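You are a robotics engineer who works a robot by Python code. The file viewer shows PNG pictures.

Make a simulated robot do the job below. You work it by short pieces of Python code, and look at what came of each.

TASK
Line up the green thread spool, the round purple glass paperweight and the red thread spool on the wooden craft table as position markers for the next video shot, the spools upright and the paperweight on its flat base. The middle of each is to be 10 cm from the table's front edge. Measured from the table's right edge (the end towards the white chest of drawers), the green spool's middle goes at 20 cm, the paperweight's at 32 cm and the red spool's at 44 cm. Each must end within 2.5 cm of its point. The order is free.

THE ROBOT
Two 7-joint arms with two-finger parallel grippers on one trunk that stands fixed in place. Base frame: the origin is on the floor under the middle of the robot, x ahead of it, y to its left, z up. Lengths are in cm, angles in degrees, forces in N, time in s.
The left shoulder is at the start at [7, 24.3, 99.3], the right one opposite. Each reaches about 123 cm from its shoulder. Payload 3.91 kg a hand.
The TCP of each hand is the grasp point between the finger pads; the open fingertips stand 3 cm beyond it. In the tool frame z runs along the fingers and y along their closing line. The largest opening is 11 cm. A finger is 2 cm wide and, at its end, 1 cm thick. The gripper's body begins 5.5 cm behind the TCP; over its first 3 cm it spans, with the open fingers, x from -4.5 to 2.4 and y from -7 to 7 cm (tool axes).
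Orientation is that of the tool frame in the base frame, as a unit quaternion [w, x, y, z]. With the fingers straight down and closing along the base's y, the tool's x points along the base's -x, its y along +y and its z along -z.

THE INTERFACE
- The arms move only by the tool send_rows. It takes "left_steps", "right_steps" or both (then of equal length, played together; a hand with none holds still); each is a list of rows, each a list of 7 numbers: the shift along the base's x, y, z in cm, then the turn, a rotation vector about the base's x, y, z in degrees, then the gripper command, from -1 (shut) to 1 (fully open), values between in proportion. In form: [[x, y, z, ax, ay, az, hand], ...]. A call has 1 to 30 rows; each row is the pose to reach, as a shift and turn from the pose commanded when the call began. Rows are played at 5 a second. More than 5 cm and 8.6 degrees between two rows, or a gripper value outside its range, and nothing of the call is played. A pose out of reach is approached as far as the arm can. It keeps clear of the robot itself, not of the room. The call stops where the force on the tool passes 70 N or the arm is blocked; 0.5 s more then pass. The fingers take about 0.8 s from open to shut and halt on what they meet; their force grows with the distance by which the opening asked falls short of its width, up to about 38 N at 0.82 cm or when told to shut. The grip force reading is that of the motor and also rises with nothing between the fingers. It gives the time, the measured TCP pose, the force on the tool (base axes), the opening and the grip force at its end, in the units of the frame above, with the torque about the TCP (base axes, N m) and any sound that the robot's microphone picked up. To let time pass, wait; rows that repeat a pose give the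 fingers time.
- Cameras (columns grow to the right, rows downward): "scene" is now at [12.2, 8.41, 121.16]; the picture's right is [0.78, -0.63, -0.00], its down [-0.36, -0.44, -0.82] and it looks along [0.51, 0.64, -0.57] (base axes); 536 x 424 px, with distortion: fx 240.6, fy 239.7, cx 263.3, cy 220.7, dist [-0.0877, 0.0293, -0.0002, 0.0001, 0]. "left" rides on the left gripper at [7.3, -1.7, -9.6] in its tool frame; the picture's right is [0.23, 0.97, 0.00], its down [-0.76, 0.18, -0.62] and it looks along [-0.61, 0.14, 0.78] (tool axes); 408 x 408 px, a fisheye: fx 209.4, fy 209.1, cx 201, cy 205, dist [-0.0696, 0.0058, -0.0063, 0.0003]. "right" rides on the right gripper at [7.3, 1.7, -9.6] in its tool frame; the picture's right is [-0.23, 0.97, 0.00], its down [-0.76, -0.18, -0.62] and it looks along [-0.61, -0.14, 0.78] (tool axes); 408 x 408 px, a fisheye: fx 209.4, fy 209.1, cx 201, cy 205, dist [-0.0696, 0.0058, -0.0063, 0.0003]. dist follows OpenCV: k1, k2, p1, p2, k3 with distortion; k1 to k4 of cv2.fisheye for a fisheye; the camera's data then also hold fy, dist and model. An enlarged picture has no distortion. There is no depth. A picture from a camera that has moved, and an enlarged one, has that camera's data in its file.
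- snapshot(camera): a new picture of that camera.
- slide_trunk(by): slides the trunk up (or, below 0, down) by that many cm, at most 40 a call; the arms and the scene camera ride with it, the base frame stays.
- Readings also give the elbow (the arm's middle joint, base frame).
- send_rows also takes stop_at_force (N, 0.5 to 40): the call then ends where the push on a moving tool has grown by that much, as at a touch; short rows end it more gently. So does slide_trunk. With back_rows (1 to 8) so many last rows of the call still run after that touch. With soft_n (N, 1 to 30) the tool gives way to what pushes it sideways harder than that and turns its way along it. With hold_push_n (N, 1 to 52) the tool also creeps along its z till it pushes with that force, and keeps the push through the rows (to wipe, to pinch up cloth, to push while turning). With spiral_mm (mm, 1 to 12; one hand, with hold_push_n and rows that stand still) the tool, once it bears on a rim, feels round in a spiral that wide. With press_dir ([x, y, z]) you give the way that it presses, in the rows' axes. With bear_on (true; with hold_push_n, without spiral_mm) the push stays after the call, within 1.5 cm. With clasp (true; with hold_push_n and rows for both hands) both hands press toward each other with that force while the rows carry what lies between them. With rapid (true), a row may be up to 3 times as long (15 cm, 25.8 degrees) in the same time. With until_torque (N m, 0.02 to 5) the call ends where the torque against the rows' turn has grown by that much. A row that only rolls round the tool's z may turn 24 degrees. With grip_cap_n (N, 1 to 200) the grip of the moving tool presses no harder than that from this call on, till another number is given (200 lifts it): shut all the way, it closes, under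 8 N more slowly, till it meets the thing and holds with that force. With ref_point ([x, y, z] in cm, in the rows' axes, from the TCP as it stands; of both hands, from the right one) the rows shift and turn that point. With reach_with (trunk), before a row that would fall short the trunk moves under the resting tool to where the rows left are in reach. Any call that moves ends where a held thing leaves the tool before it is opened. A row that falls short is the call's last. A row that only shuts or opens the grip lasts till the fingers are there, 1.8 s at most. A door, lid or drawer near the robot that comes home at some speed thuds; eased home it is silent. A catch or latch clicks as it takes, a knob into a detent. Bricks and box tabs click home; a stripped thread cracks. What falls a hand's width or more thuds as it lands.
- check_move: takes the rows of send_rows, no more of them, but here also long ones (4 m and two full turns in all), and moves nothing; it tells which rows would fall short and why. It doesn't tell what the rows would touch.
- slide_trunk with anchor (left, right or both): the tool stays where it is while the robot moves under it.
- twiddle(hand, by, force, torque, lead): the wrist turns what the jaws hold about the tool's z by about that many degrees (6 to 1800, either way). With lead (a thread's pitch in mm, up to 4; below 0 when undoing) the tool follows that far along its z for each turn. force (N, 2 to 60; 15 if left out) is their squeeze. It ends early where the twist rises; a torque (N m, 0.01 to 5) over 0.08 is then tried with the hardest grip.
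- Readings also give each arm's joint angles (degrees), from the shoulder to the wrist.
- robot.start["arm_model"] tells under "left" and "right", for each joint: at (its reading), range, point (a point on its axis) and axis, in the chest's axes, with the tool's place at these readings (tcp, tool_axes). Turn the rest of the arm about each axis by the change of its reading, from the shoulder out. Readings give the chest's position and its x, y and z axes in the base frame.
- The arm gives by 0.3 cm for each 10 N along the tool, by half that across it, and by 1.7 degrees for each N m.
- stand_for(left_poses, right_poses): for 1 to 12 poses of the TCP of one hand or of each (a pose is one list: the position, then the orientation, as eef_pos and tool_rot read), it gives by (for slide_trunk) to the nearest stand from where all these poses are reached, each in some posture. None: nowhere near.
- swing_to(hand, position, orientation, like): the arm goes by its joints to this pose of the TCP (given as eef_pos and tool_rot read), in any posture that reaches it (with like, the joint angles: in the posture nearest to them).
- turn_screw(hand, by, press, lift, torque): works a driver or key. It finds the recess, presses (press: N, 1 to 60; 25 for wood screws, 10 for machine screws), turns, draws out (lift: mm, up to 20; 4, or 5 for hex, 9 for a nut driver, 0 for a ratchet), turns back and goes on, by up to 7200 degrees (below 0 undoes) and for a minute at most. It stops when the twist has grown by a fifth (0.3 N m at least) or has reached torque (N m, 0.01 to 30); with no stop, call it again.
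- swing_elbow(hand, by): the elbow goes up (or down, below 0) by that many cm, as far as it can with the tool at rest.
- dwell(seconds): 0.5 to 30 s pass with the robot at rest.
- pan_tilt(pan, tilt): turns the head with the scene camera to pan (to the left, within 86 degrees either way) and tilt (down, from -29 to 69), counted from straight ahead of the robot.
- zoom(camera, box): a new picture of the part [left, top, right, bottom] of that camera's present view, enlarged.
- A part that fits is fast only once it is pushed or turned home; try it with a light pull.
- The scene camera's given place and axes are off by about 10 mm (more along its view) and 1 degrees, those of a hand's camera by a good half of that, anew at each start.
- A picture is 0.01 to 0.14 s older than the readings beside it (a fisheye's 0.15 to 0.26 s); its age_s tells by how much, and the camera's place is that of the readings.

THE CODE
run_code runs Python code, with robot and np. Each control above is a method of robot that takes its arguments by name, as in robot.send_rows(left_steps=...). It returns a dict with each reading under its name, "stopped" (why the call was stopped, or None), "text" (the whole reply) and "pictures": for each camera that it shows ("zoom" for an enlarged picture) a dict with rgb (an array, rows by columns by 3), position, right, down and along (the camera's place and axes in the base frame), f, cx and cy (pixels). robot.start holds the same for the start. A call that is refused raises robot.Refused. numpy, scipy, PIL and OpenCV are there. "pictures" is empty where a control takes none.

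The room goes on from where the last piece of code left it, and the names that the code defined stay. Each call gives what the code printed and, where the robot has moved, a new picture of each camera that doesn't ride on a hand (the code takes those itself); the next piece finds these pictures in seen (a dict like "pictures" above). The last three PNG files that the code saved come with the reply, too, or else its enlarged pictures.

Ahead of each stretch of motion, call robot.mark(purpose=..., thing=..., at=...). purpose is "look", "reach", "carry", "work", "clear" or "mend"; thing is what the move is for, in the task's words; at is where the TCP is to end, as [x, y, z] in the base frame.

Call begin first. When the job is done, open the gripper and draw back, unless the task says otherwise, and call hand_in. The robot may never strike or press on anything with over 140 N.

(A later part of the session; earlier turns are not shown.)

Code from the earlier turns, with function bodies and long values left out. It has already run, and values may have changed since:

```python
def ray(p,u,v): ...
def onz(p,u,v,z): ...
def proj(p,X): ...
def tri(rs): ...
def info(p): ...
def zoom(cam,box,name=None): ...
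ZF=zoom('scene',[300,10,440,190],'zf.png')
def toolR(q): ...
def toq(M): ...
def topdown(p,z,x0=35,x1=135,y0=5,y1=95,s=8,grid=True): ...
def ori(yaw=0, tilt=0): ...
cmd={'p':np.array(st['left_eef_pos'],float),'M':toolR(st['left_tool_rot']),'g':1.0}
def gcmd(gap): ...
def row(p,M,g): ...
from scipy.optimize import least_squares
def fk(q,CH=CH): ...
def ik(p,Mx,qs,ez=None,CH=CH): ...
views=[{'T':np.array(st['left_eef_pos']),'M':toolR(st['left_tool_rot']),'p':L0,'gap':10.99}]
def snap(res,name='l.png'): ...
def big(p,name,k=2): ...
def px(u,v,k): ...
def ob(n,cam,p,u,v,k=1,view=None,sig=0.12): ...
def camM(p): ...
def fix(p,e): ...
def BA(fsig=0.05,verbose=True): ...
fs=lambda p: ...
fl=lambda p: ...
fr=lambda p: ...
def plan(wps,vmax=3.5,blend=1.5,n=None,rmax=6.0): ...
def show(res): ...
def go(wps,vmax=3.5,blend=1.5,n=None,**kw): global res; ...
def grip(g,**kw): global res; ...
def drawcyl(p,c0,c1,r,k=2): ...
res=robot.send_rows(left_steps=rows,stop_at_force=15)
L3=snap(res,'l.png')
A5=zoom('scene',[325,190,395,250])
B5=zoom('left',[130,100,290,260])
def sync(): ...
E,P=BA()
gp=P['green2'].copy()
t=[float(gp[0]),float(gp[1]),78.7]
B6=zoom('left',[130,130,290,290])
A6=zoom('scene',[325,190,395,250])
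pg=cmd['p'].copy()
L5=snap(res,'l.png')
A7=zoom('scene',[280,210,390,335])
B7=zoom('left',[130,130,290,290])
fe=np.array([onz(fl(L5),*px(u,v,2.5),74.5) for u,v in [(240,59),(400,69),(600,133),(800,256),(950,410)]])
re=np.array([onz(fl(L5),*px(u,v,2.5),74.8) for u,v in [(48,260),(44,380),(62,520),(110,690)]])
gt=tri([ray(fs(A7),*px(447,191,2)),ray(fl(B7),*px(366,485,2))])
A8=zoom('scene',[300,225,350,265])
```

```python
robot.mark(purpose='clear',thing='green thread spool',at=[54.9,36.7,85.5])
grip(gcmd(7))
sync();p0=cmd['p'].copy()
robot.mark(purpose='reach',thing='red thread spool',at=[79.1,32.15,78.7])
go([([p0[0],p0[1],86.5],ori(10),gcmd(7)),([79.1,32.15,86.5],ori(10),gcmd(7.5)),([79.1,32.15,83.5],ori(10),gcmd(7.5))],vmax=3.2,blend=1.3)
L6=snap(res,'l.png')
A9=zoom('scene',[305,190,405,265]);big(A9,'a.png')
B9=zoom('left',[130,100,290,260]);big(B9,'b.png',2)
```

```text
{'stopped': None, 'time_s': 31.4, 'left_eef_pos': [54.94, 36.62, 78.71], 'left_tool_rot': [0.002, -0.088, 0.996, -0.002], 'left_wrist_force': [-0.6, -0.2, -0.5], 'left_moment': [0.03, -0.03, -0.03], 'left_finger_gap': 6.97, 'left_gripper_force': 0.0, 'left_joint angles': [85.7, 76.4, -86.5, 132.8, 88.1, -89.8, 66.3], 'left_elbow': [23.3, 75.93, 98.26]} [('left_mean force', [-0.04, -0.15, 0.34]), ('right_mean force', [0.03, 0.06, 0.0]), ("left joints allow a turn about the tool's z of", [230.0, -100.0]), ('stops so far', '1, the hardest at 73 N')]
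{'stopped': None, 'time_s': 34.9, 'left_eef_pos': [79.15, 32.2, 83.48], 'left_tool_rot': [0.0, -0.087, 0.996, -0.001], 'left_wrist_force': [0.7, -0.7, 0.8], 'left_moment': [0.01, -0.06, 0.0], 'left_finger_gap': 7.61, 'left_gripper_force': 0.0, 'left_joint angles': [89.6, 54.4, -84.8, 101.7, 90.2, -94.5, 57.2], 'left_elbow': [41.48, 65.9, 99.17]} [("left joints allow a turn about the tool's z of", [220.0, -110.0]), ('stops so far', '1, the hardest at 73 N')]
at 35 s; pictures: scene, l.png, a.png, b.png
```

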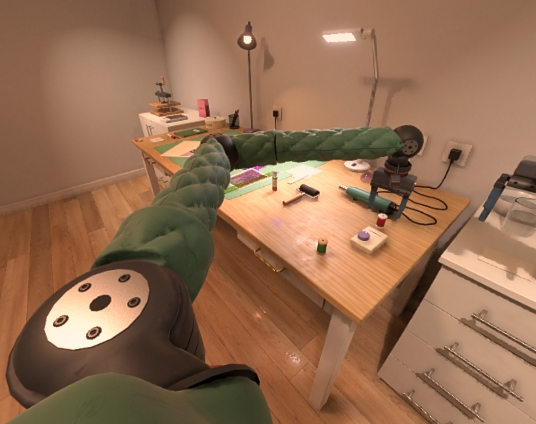

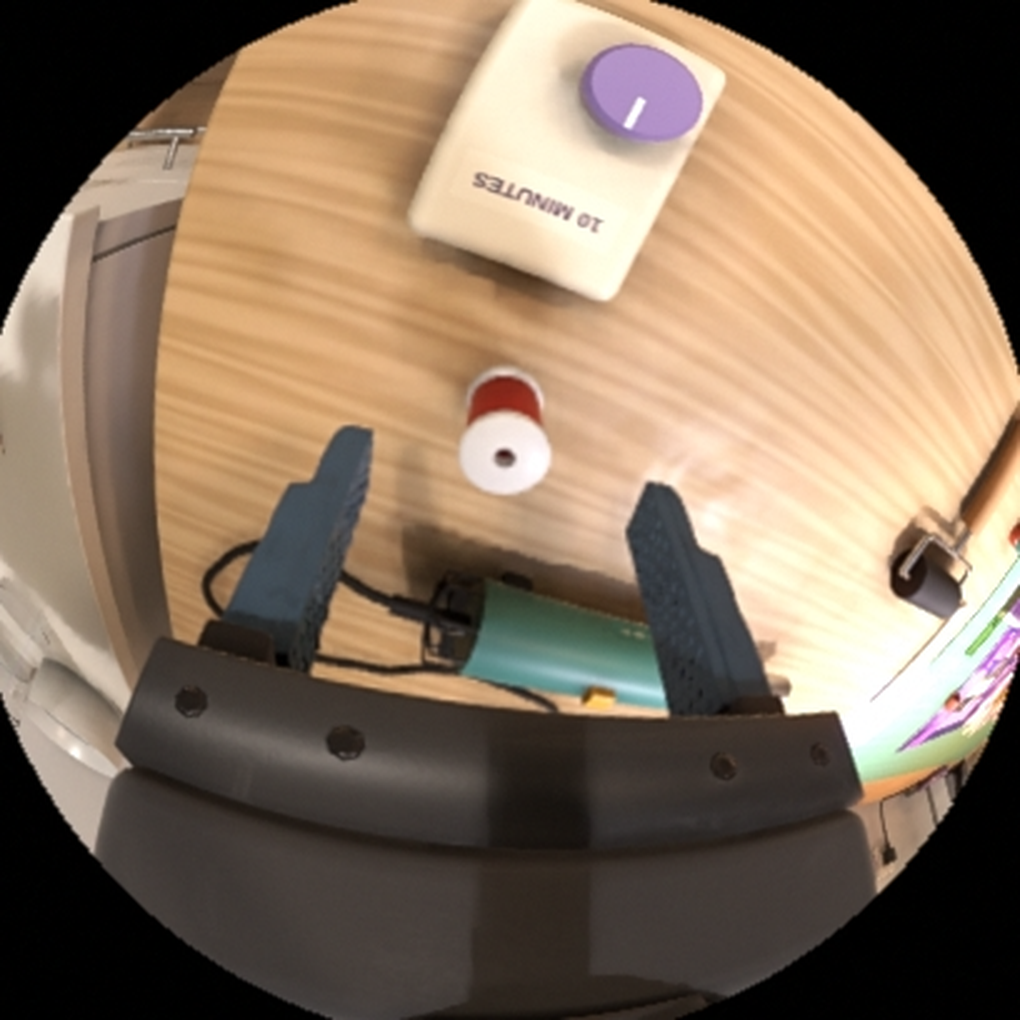

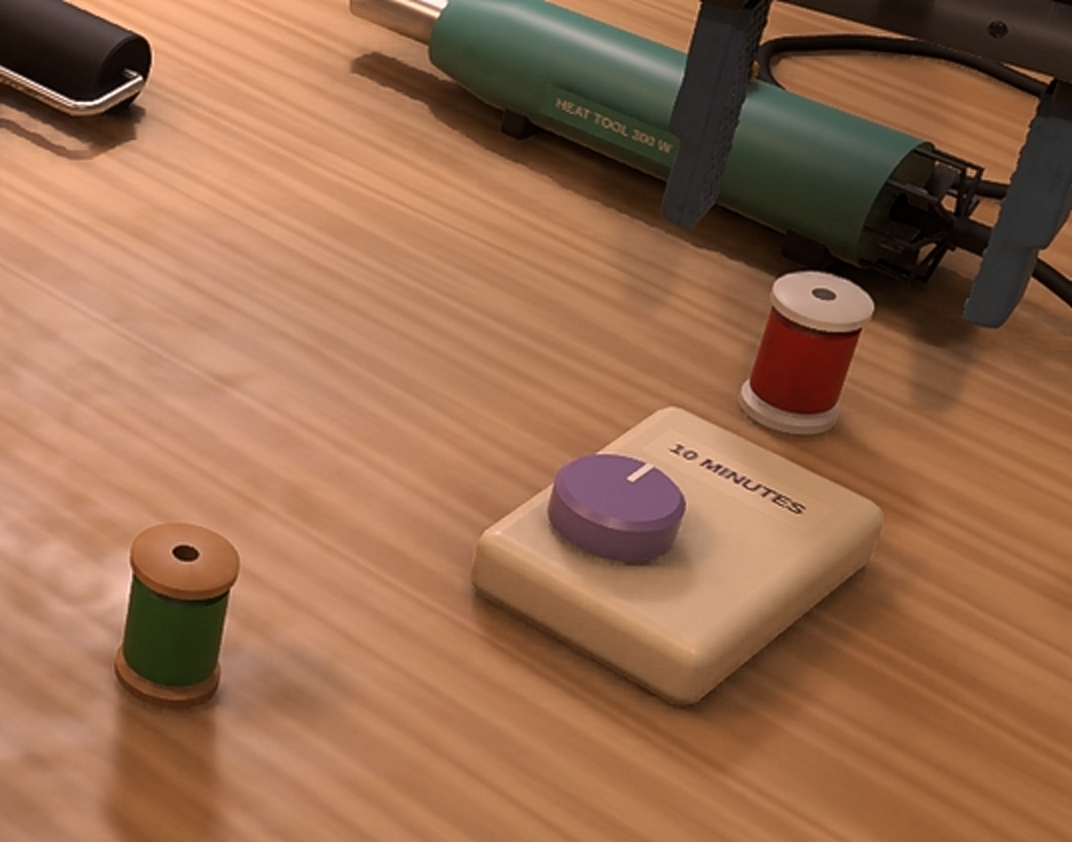

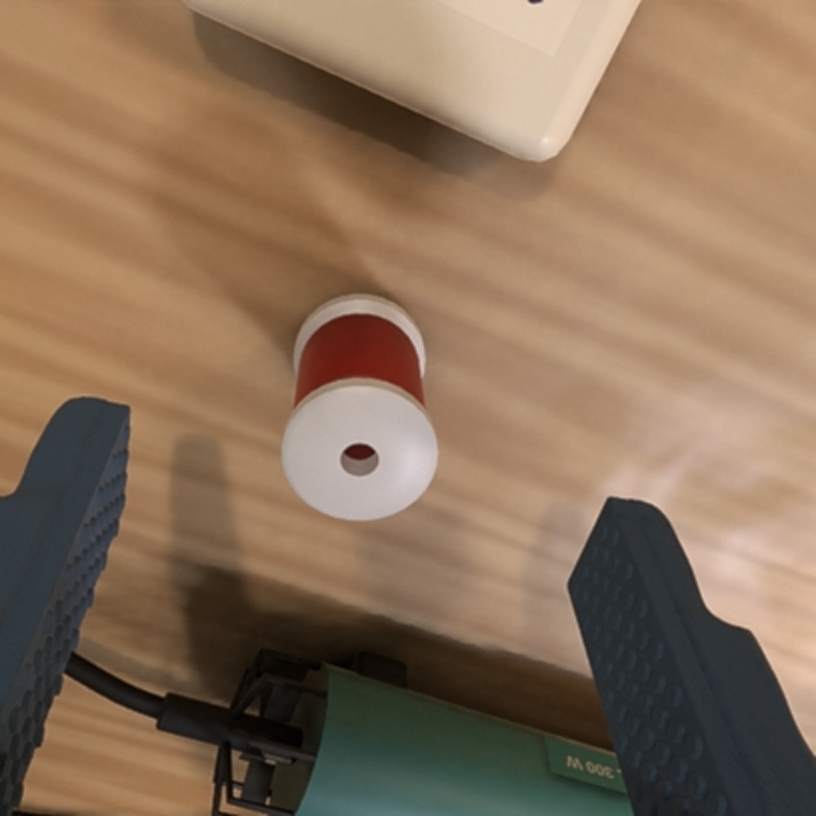

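```python
rt=tri([ray(fs(A9),*px(824,293,2)),ray(fl(B9),*px(359,459,2))]);print(rt,'green',onz(fs(A9),*px(186,552,2),79.3))
t=[float(rt[0][0]),float(rt[0][1]),78.7];assert np.linalg.norm(rt[0][:2]-[79.1,32.15])<0.6
sync()
robot.mark(purpose='reach',thing='red thread spool',at=t)
go([(t,ori(10),gcmd(7.5))],vmax=2,stop_at_force=4)
B10=zoom('left',[130,130,290,290]);big(B10,'b.png',2)
A10=zoom('scene',[350,195,415,245]);big(A10,'a.png')
```

```text
(array([79.26, 32.28, 79.25]), [0.02, 0.02]) green [55.07 36.83 79.3 ]
{'stopped': None, 'time_s': 37.4, 'left_eef_pos': [79.07, 32.42, 78.72], 'left_tool_rot': [0.0, -0.087, 0.996, -0.001], 'left_wrist_force': [-0.1, -0.2, -0.6], 'left_moment': [0.0, 0.02, -0.02], 'left_finger_gap': 7.61, 'left_gripper_force': 0.1, 'left_joint angles': [86.2, 54.5, -85.5, 101.7, 87.6, -91.5, 57.0], 'left_elbow': [41.55, 65.99, 97.04]} [("left joints allow a turn about the tool's z of", [220.0, -110.0]), ('stops so far', '1, the hardest at 73 N')]
at 37 s; pictures: scene, b.png, a.png
```

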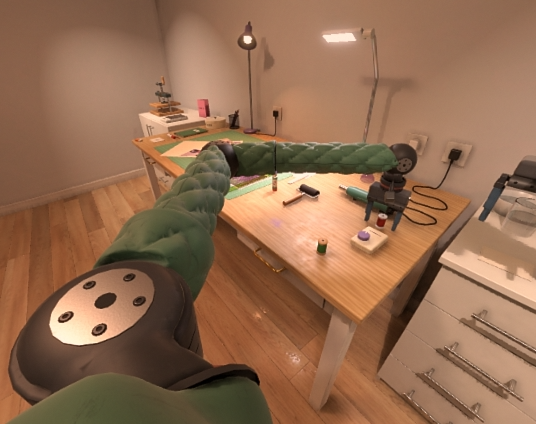

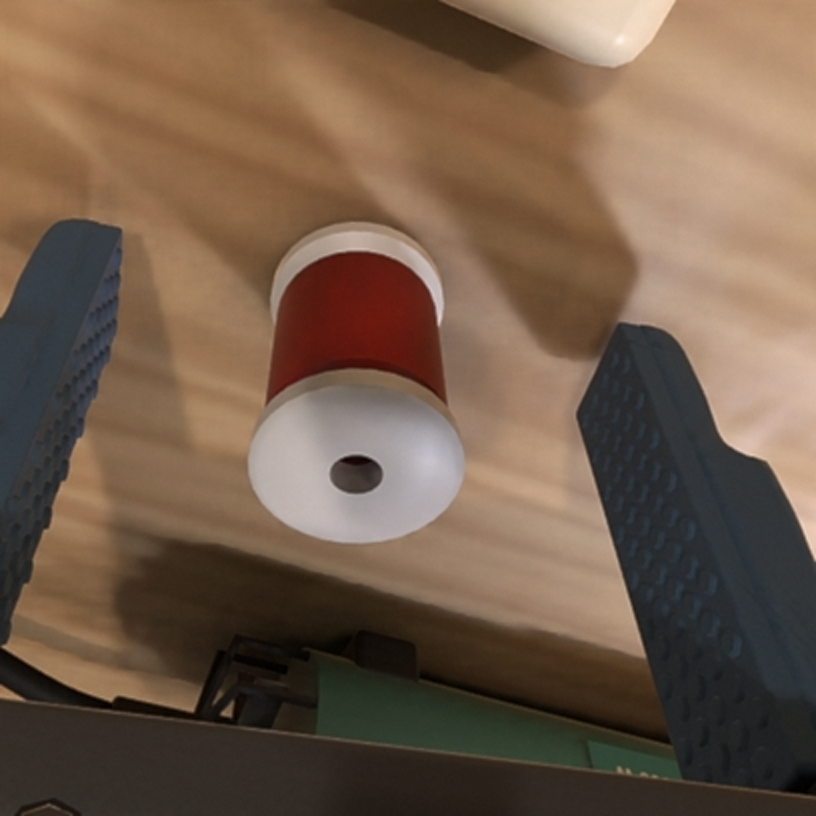

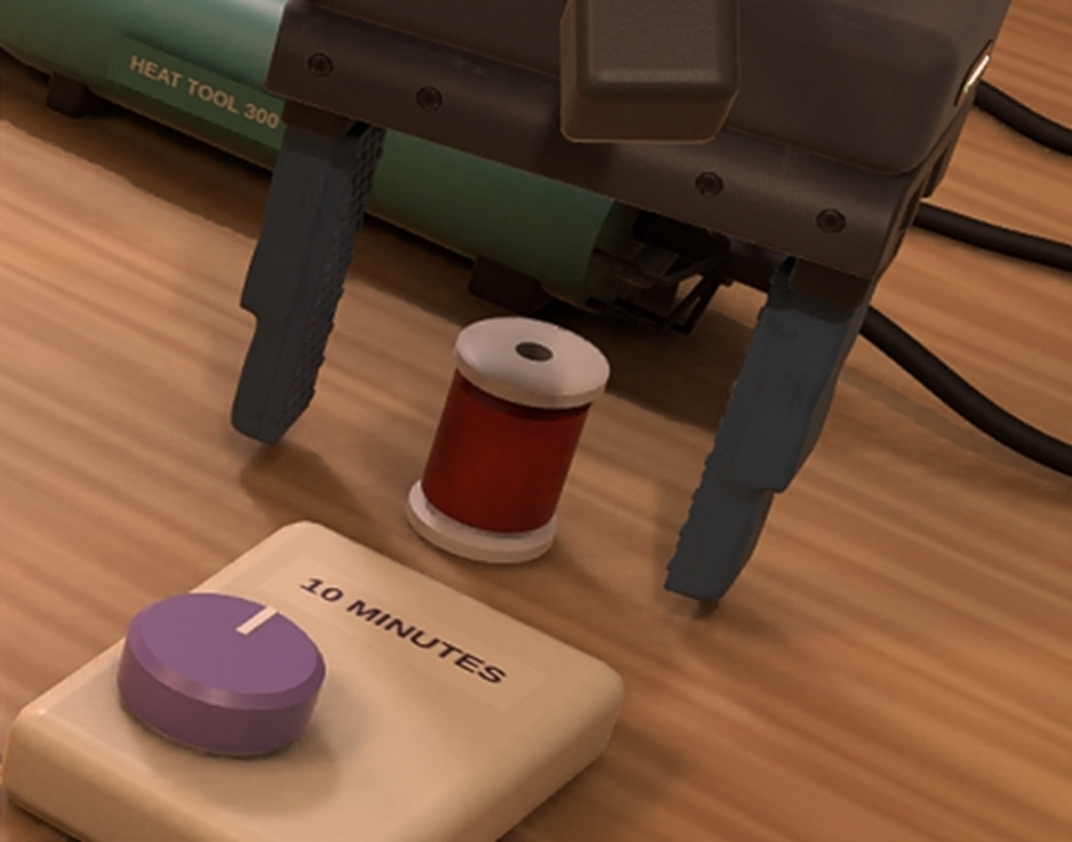

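```python
grip(-1,grip_cap_n=12)
sync();pr=cmd['p'].copy()
base=[(pr+[0,0,6.5],ori(10)),([55,61,85],ori(10)),([55,61,78.7],ori(10)),([55,61,87],ori(10))]
for t in (0,5,10,15,20,25):
    seq=base+[([106,53.6,86],ori(15,t)),([107,53.6,78.2],ori(15,t)),([106,53.6,86],ori(15,t)),([54.5,49,85],ori(5,t)),([54.5,49,78.2],ori(5,t))]
    print(t,robot.check_move(left_steps=[row(a,b,-1) for a,b in seq])['text'])
    q,e=ik([107.3,53.6,78.2],ori(15,t),np.array([90,30,-80,30,90,-65,0.]),100);print('   ',q,round(e,2))
```

```text
{'stopped': None, 'time_s': 41.5, 'left_eef_pos': [79.11, 32.38, 78.77], 'left_tool_rot': [-0.002, -0.086, 0.996, 0.004], 'left_wrist_force': [-0.5, 0.3, 1.7], 'left_moment': [0.0, 0.02, -0.01], 'left_finger_gap': 2.7, 'left_gripper_force': 10.5, 'left_joint angles': [87.1, 54.3, -86.6, 101.5, 87.9, -91.5, 57.0], 'left_elbow': [41.68, 65.93, 97.73]} [('left_mean force', [0.03, 0.05, 0.19]), ('right_mean force', [0.05, -0.03, 0.06]), ("left joints allow a turn about the tool's z of", [220.0, -110.0]), ('stops so far', '1, the hardest at 73 N')]
0 every row is in reach
    [ 89.01  20.3  -92.92   8.25  93.08 -88.36   2.95] 0.24
5 every row is in reach
    [  91.81   28.9  -103.35   26.76  100.81  -80.96   12.38] 0.0
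10 every row is in reach
    [ 91.63  33.33 -99.92  35.77  95.14 -76.3   17.51] 0.0
15 every row is in reach
    [ 91.62  36.54 -99.04  42.41  91.38 -71.52  21.61] 0.0
20 every row is in reach
    [ 91.67  39.14 -98.99  47.85  87.83 -66.74  25.44] 0.0
25 every row is in reach
    [ 91.75  41.34 -99.4   52.48  84.1  -62.02  29.3 ] 0.0
at 41 s; pictures: scene
```

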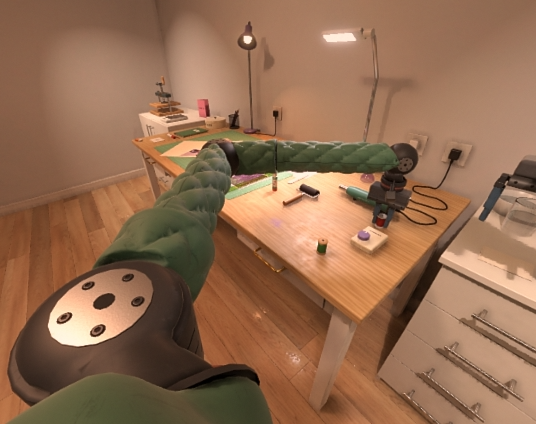

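```python
robot.mark(purpose='carry',thing='red thread spool',at=[55,60.9,78.7])
go([(pr+[0,0,7],ori(10),-1),([55,60.9,84.5],ori(10),-1),([55,60.9,79.5],ori(10),-1)],vmax=3.2,blend=1.3)
if not res['stopped']:
    go([([55,60.9,78.55],ori(10),-1)],n=7,stop_at_force=2.5)
L7=snap(res,'l.png')
A11=zoom('scene',[235,190,345,275]);big(A11,'a.png')
B11=zoom('left',[130,130,290,290]);big(B11,'b.png',2)
```

```text
{'stopped': None, 'time_s': 45.9, 'left_eef_pos': [55.03, 60.68, 79.38], 'left_tool_rot': [0.001, -0.086, 0.996, 0.0], 'left_wrist_force': [-0.1, 0.6, -1.1], 'left_moment': [-0.02, 0.02, 0.02], 'left_finger_gap': 2.7, 'left_gripper_force': 10.2, 'left_joint angles': [83.0, 93.4, -83.7, 118.8, 89.6, -88.8, 35.4], 'left_elbow': [7.55, 78.65, 99.98]} [("left joints allow a turn about the tool's z of", [200.0, -130.0]), ('stops so far', '1, the hardest at 73 N')]
time_s: 47.6
left_eef_pos: [55.1, 60.9, 78.81]
left_tool_rot: [0.001, -0.086, 0.996, 0.0]
left_wrist_force: [-0.1, 0.6, 0.0]
left_moment: [-0.01, 0.02, 0.03]
left_finger_gap: 2.7
left_gripper_force: 10.6
left_joint angles: [82.4, 93.4, -83.9, 118.6, 89.3, -88.2, 35.2]
left_elbow: [7.63, 78.34, 99.81]
right_eef_pos: [69.76, 3.15, 96.96]
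right_tool_rot: [-0.001, 0.0, 1.0, -0.002]
right_wrist_force: [0.7, -0.1, 0.1]
right_moment: [-0.01, 0.03, -0.03]
right_finger_gap: 11.0
right_gripper_force: 0.0
right_joint angles: [83.4, 21.7, -62.9, 104.4, 89.6, -115.2, 81.1]
right_elbow: [57.96, -41.23, 95.39]
left joints allow a turn about the tool's z of: [200.0, -130.0]
trunk travel left (down, up): [-43.9, 50.1]
chest position: [0.85, 0.51, 99.43]
chest axes: [[1.0, 0.0, -0.0078], [0.0, 1.0, -0.004], [0.0078, 0.004, 1.0]]
head pan, tilt: [51.3, 34.0]
stops so far: 1, the hardest at 73 N
stopped in row 6 (left hand): the force on the tool changed by as much as was asked; the commanded pose now lies on the row's line, as far along as the tool got
{'stopped': "stopped in row 6 (left hand): the force on the tool changed by as much as was asked; the commanded pose now lies on the row's line, as far along as the tool got", 'time_s': 47.6, 'left_eef_pos': [55.1, 60.9, 78.81], 'left_tool_rot': [0.001, -0.086, 0.996, 0.0], 'left_wrist_force': [-0.1, 0.6, 0.0], 'left_moment': [-0.01, 0.02, 0.03], 'left_finger_gap': 2.7, 'left_gripper_force': 10.6, 'left_joint angles': [82.4, 93.4, -83.9, 118.6, 89.3, -88.2, 35.2], 'left_elbow': [7.63, 78.34, 99.81]} [("left joints allow a turn about the tool's z of", [200.0, -130.0]), ('stops so far', '1, the hardest at 73 N'), ('stopped in row 6 (left hand)', "the force on the tool changed by as much as was asked; the commanded pose now lies on the row's line, as far along as the tool got")]
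at 48 s; pictures: scene, l.png, a.png, b.png
```

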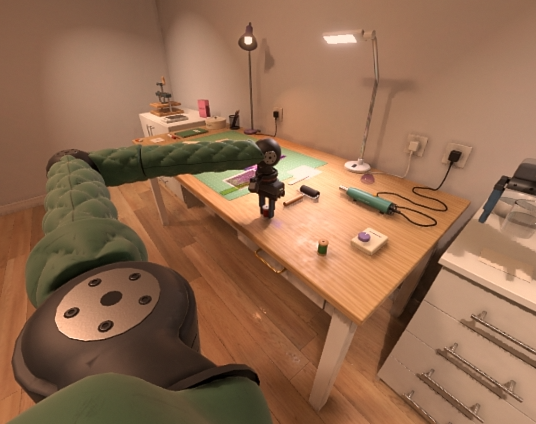

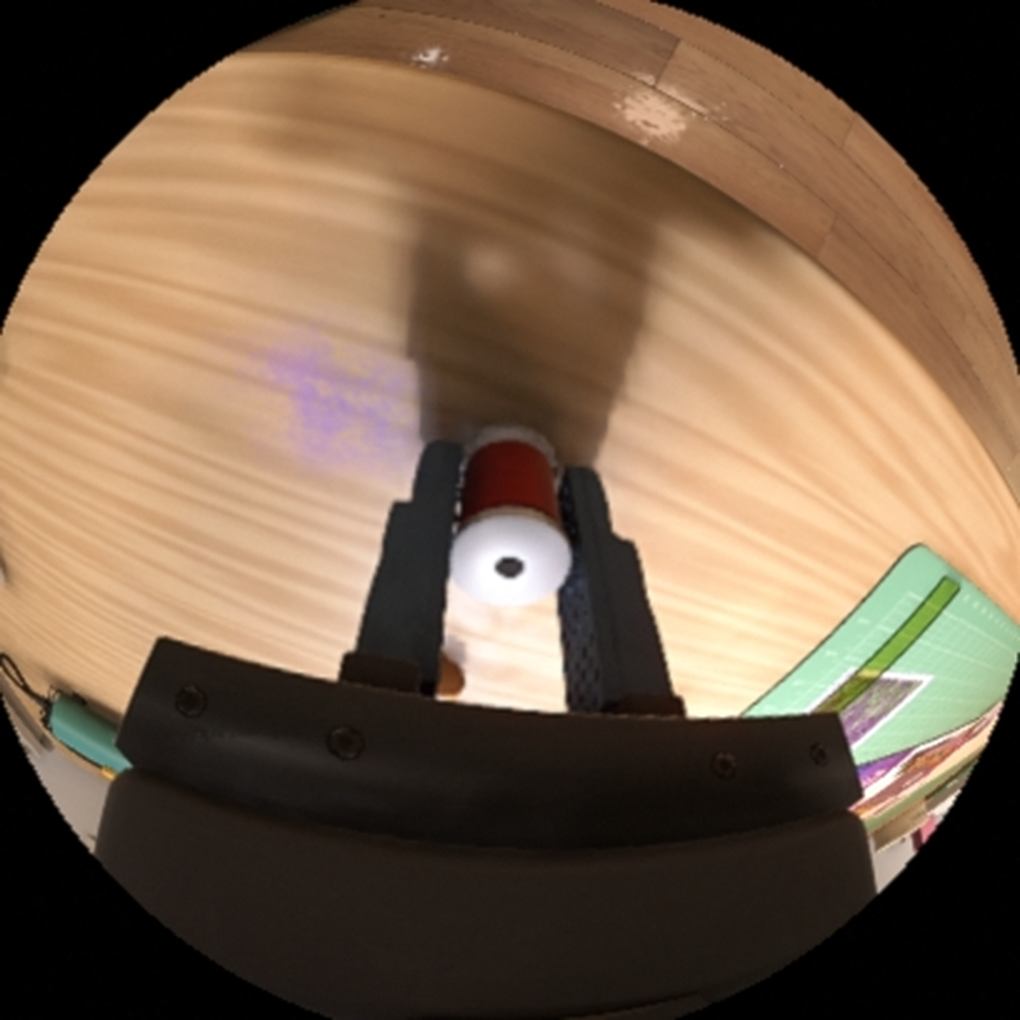

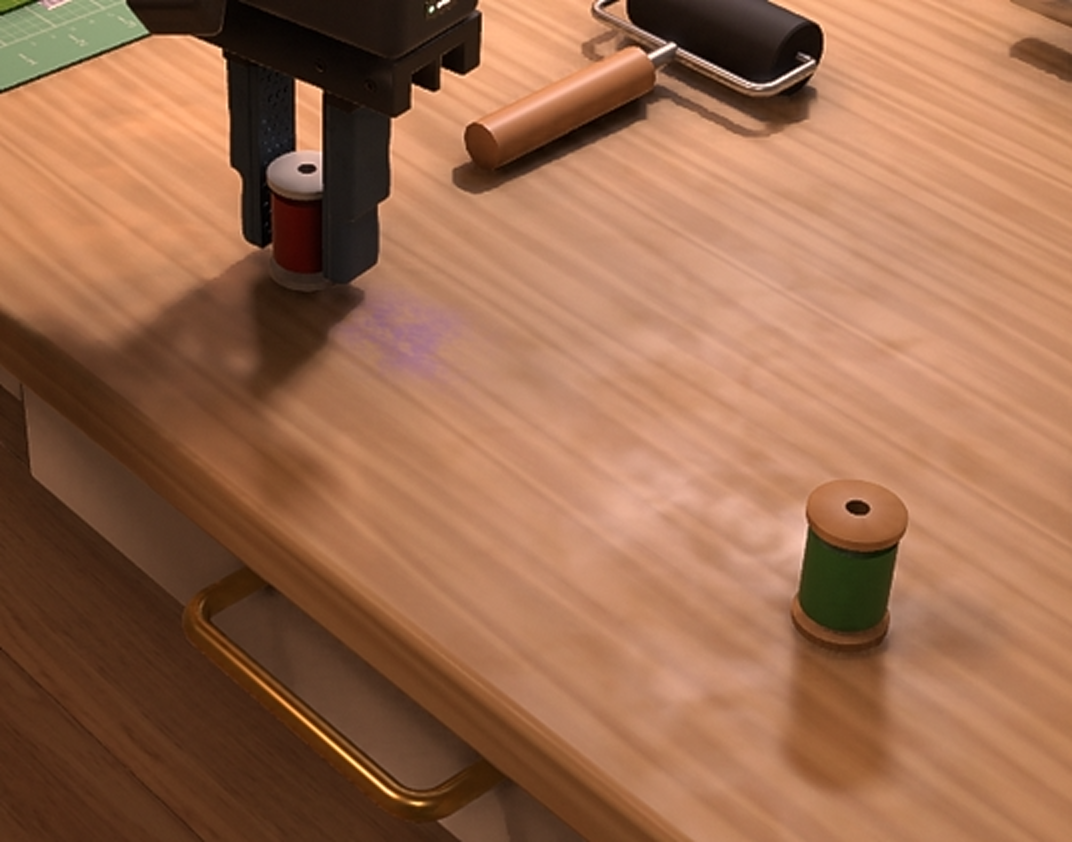

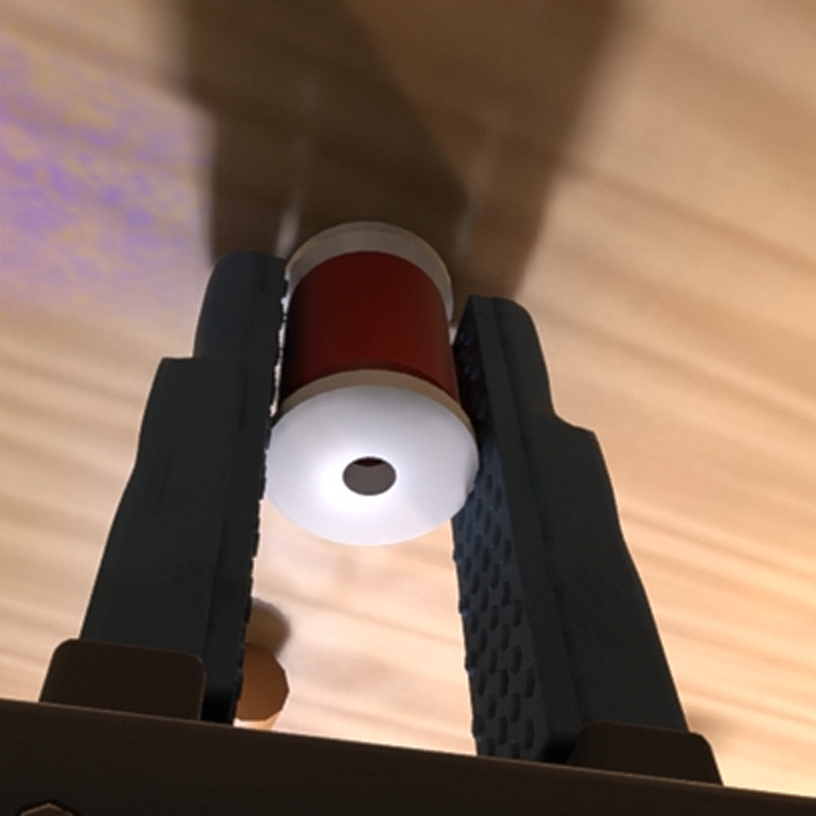

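```python
ZP=zoom('scene',[356,168,380,187]);big(ZP,'a.png');print(info(ZP))
ZQ=zoom('right',[368,210,392,236]);big(ZQ,'b.png');print(info(ZQ))
print('lamp head elev', [ (lambda o,d:(o+d*(100-o[0])/d[0]))(*ray(fs(ZF),u,v)) for u,v in [(165,82),(240,78),(278,72),(280,170)]])
```

```text
{'position': array([ 12.27,   8.37, 121.32]), 'right': array([ 0.78, -0.63, -0.  ]), 'down': array([-0.36, -0.44, -0.82]), 'along': array([ 0.51,  0.64, -0.57]), 'f': 3410.7, 'cx': -1245.7, 'cy': 837.7, 'age_s': 0.047}
{'position': array([ 62.38,   4.93, 106.64]), 'right': array([ 0.23,  0.97, -0.  ]), 'down': array([ 0.76, -0.18,  0.62]), 'along': array([ 0.61, -0.14, -0.78]), 'f': 1019.8, 'cx': -1133.3, 'cy': 61.7, 'age_s': 0.195}
lamp head elev [array([100.  ,  78.85, 127.19]), array([100.  ,  64.69, 126.93]), array([100.  ,  58.69, 127.27]), array([100.  ,  55.02, 115.31])]
at 48 s; pictures: a.png, b.png
```

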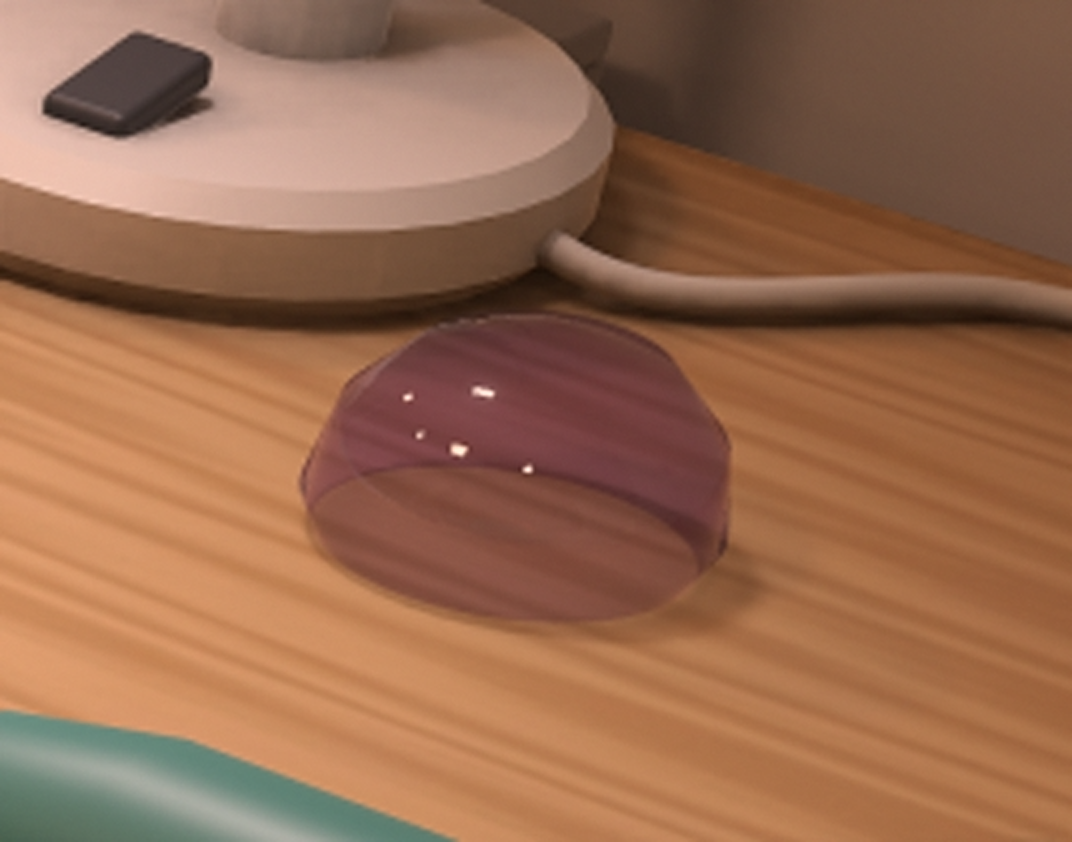

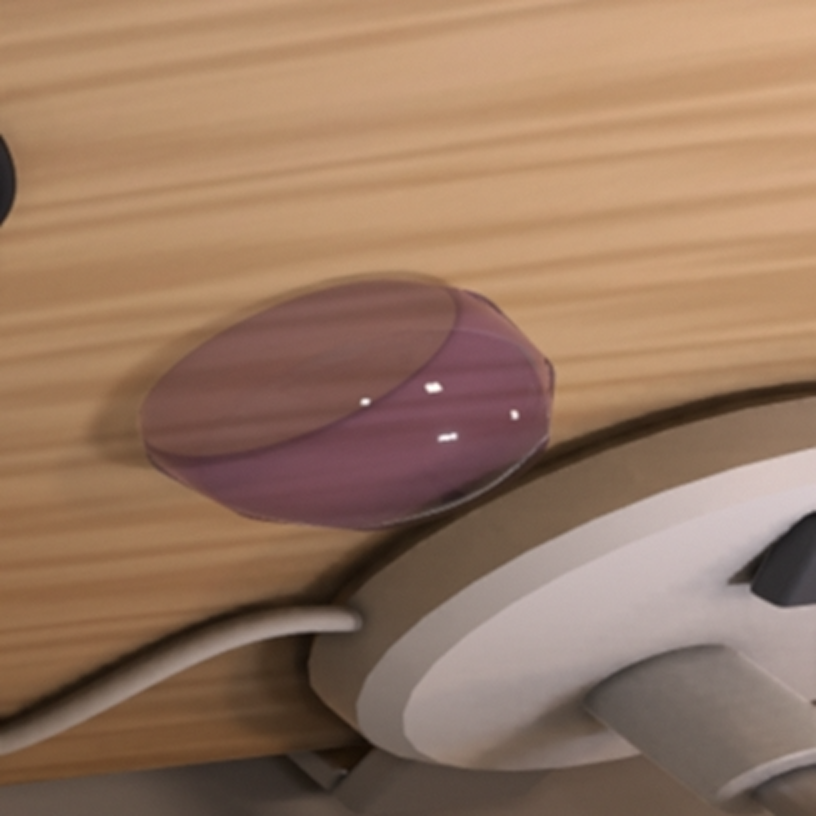

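```python
def fitc(pts):
    pts=np.array(pts)[:,:2];s=least_squares(lambda x:np.linalg.norm(pts-x[:2],axis=1)-x[2],np.r_[pts.mean(0),3]);return s.x,np.abs(s.fun).max()
for zt in (74.7,75,75.3):
    c1=fitc([onz(fs(ZP),*px(u,v,2),zt) for u,v in [(310,520),(350,477),(470,467),(600,490),(680,530),(698,570),(650,610),(550,621),(420,598),(340,560)]])
    c2=fitc([onz(fr(ZQ),*px(u,v,2),zt) for u,v in [(142,430),(200,458),(300,435),(400,385),(457,310),(390,281),(290,298),(190,355)]])
    print(zt,c1,c2)
c=fitc([onz(fs(ZP),*px(u,v,2),75) for u,v in [(310,520),(350,477),(470,467),(600,490),(680,530),(698,570),(650,610),(550,621),(420,598),(340,560)]])[0]
for u,v in [(300,488),(727,550),(346,385),(731,447),(425,330),(667,350)]:
    o,d=ray(fs(ZP),*px(u,v,2));t=((c[:2]-o[:2])@d[:2])/(d[:2]@d[:2]);X=o+t*d;print((u,v),'r',round(np.linalg.norm(X[:2]-c[:2]),2),'h',round(X[2]-75,2))
```

```text
74.7 (array([108.1 ,  53.94,   2.81]), np.float64(0.07791612043553942)) (array([108.17,  54.71,   2.87]), np.float64(0.12027307946633137))
75 (array([107.47,  53.65,   2.8 ]), np.float64(0.07741467325560158)) (array([107.74,  54.25,   2.84]), np.float64(0.11914475622024723))
75.3 (array([106.85,  53.35,   2.78]), np.float64(0.07691322608466056)) (array([107.32,  53.79,   2.81]), np.float64(0.11801643296824915))
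(300, 488) r 3.06 h 0.36
(727, 550) r 3.11 h 0.48
(346, 385) r 2.76 h 2.13
(731, 447) r 2.78 h 2.11
(425, 330) r 1.84 h 3.18
(667, 350) r 1.55 h 3.45
at 48 s; pictures: none, as the robot has not moved
```

```python
robot.mark(purpose='clear',thing='red thread spool',at=[55,60.9,87])
grip(gcmd(7))
sync();p0=cmd['p'].copy()
MP=ori(15,8);tp=np.array([107.6,53.9,75.27])-3*MP[:,2]
robot.mark(purpose='reach',thing='round purple glass paperweight',at=[float(v) for v in tp])
w=[([p0[0],p0[1],87.5],ori(10),gcmd(7.5)),([tp[0],tp[1],87.5],MP,1.0),([tp[0],tp[1],83.5],MP,1.0)]
ck=robot.check_move(left_steps=plan(w,3.5,1.3))['text'];print(ck)
assert ck.startswith('every')
go(w,vmax=3.5,blend=1.3)
L8=snap(res,'l.png')
A12=zoom('scene',[340,145,400,195]);big(A12,'a.png')
B12=zoom('left',[100,90,310,290]);big(B12,'b.png',3)
```

```text
{'stopped': None, 'time_s': 48.6, 'left_eef_pos': [55.0, 60.96, 78.9], 'left_tool_rot': [0.0, -0.086, 0.996, -0.001], 'left_wrist_force': [0.0, 0.2, 0.7], 'left_moment': [0.0, 0.02, 0.01], 'left_finger_gap': 6.99, 'left_gripper_force': 0.1, 'left_joint angles': [82.4, 93.4, -83.8, 118.5, 89.4, -88.2, 35.1], 'left_elbow': [7.96, 78.56, 99.66]} [('left_mean force', [0.01, -0.08, -0.11]), ('right_mean force', [0.16, -0.3, -0.13]), ("left joints allow a turn about the tool's z of", [200.0, -130.0]), ('stops so far', '1, the hardest at 73 N')]
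every row is in reach
{'stopped': None, 'time_s': 53.5, 'left_eef_pos': [107.36, 53.48, 83.3], 'left_tool_rot': [0.069, -0.129, 0.989, 0.008], 'left_wrist_force': [0.4, -0.2, -0.2], 'left_moment': [-0.01, 0.0, 0.01], 'left_finger_gap': 11.02, 'left_gripper_force': 0.1, 'left_joint angles': [88.7, 34.5, -78.8, 38.3, 78.5, -87.3, 18.1], 'left_elbow': [53.62, 51.97, 99.15]} [("left joints allow a turn about the tool's z of", [180.0, -150.0]), ('stops so far', '1, the hardest at 73 N')]
at 54 s; pictures: scene, l.png, a.png, b.png
```

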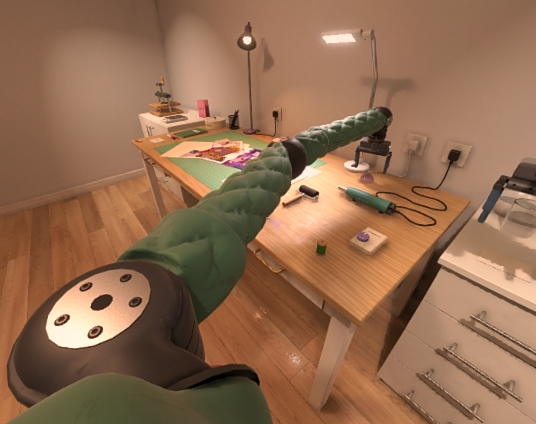

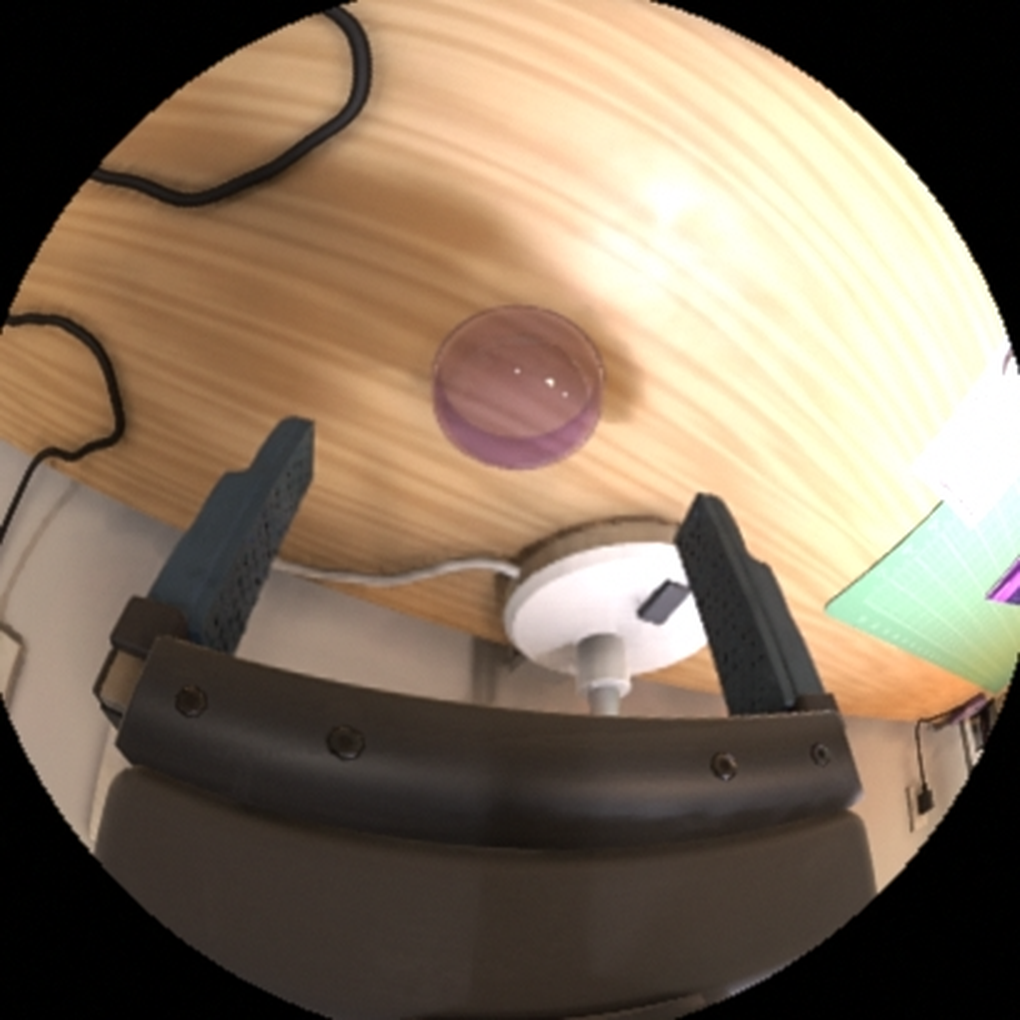

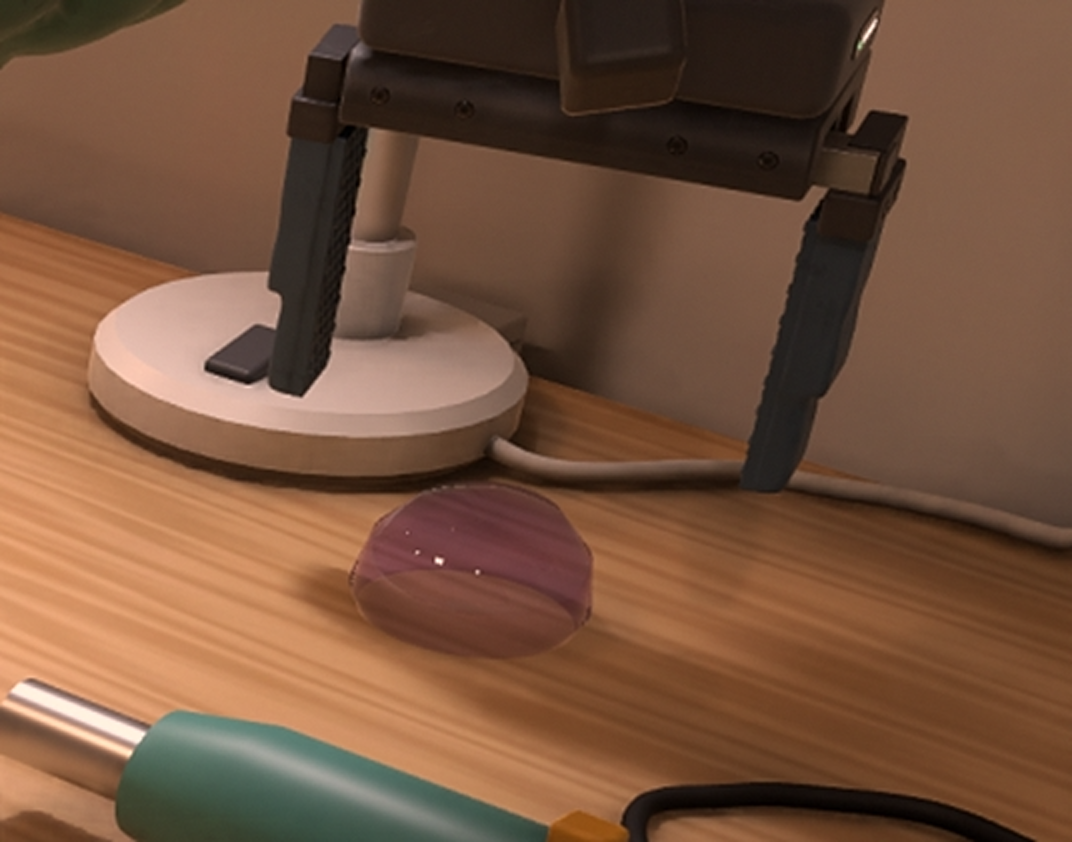

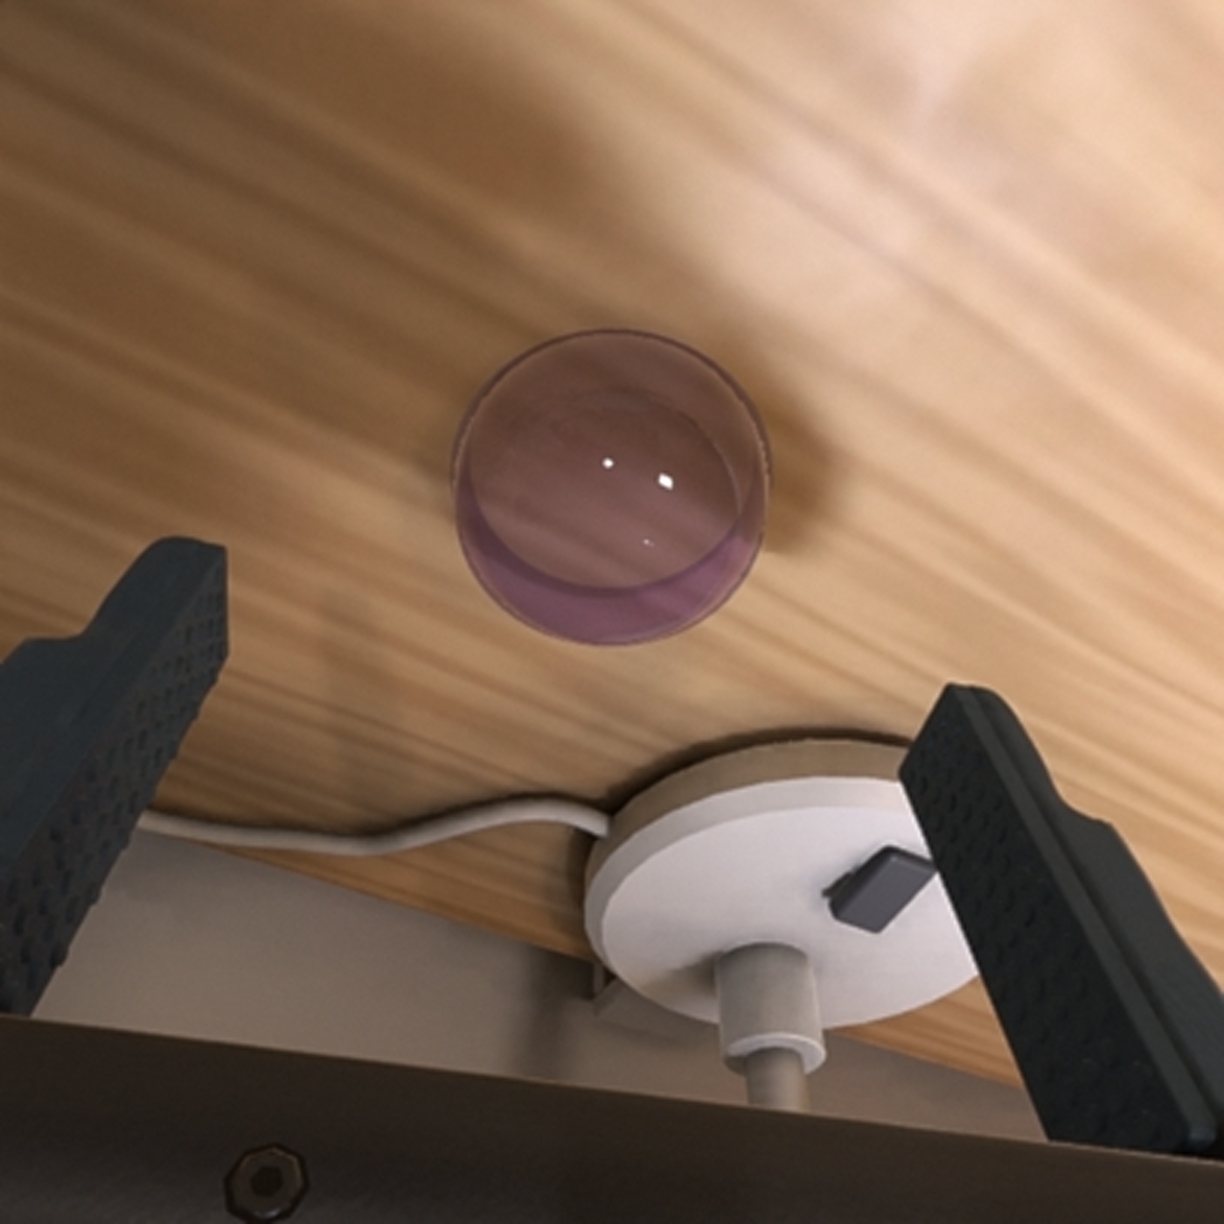

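```python
bp=[(470,470),(490,530),(550,577),(610,588),(680,572),(735,528),(757,465),(727,385),(615,334),(530,357),(485,410)]
for zt in (74.7,75,75.3):
    print(zt,fitc([onz(fl(B12),*px(u,v,3),zt) for u,v in bp]),fitc([onz(fs(A12),*px(u,v,2),zt) for u,v in [(356,600),(380,576),(450,569),(520,582),(576,626),(550,650),(490,659),(420,647),(372,622)]]))
V8=views[-1]
for n,a in [('T_s4',(380,94)),('T_s3',(464,108)),('T_s2',(677,145)),('T_s1',(767,160))]:
    print(n,(proj(fs(A12),V8['T']+V8['M']@P[n])[0]+.5)*2-.5,a)
print('lamp base',fitc([onz(fl(B12),*px(u,v,3),75.3) for u,v in [(605,835),(650,790),(720,755),(800,740),(900,745)]]))
```

```text
74.7 (array([107.57,  53.84,   2.85]), np.float64(0.04451076027538514)) (array([108.1 ,  53.93,   2.84]), np.float64(0.06512768750063103))
75 (array([107.41,  53.76,   2.8 ]), np.float64(0.04370403468081996)) (array([107.48,  53.64,   2.82]), np.float64(0.06470939752939131))
75.3 (array([107.25,  53.67,   2.75]), np.float64(0.04289730909563616)) (array([106.85,  53.34,   2.8 ]), np.float64(0.06429110755043643))
T_s4 [370.5   95.81] (380, 94)
T_s3 [454.71 111.16] (464, 108)
T_s2 [669.22 149.22] (677, 145)
T_s1 [758.73 165.18] (767, 160)
lamp base (array([116.46,  64.93,   6.09]), np.float64(0.02490382838162475))
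at 54 s; pictures: none, as the robot has not moved
```

```python
sync()
tp=np.array([107.45,53.76,75.27])-3*MP[:,2]
robot.mark(purpose='reach',thing='round purple glass paperweight',at=[float(v) for v in tp])
go([(tp,MP,gcmd(10))],n=9,stop_at_force=4)
V=toolR(res['left_tool_rot']);T=np.array(res['left_eef_pos'])
print([ (T+V@[x,y,3]) for x in (1,-1) for y in (-3.1,3.1)])
L9=snap(res,None)
A13=zoom('scene',[348,160,390,192]);big(A13,'a.png')
B13=zoom('left',[100,90,310,290]);big(B13,'b.png',3)
```

```text
{'stopped': None, 'time_s': 56.2, 'left_eef_pos': [107.04, 53.93, 78.35], 'left_tool_rot': [0.07, -0.132, 0.989, 0.009], 'left_wrist_force': [0.6, -0.3, -0.4], 'left_moment': [-0.02, -0.01, 0.0], 'left_finger_gap': 10.11, 'left_gripper_force': 0.0, 'left_joint angles': [86.8, 35.1, -81.3, 39.0, 80.3, -84.0, 18.8], 'left_elbow': [53.35, 52.47, 97.21]} [("left joints allow a turn about the tool's z of", [190.0, -150.0]), ('stops so far', '1, the hardest at 73 N')]
[array([107.31,  50.79,  75.24]), array([105.68,  56.77,  75.24]), array([109.22,  51.31,  75.52]), array([107.59,  57.29,  75.52])]
at 56 s; pictures: scene, a.png, b.png
```

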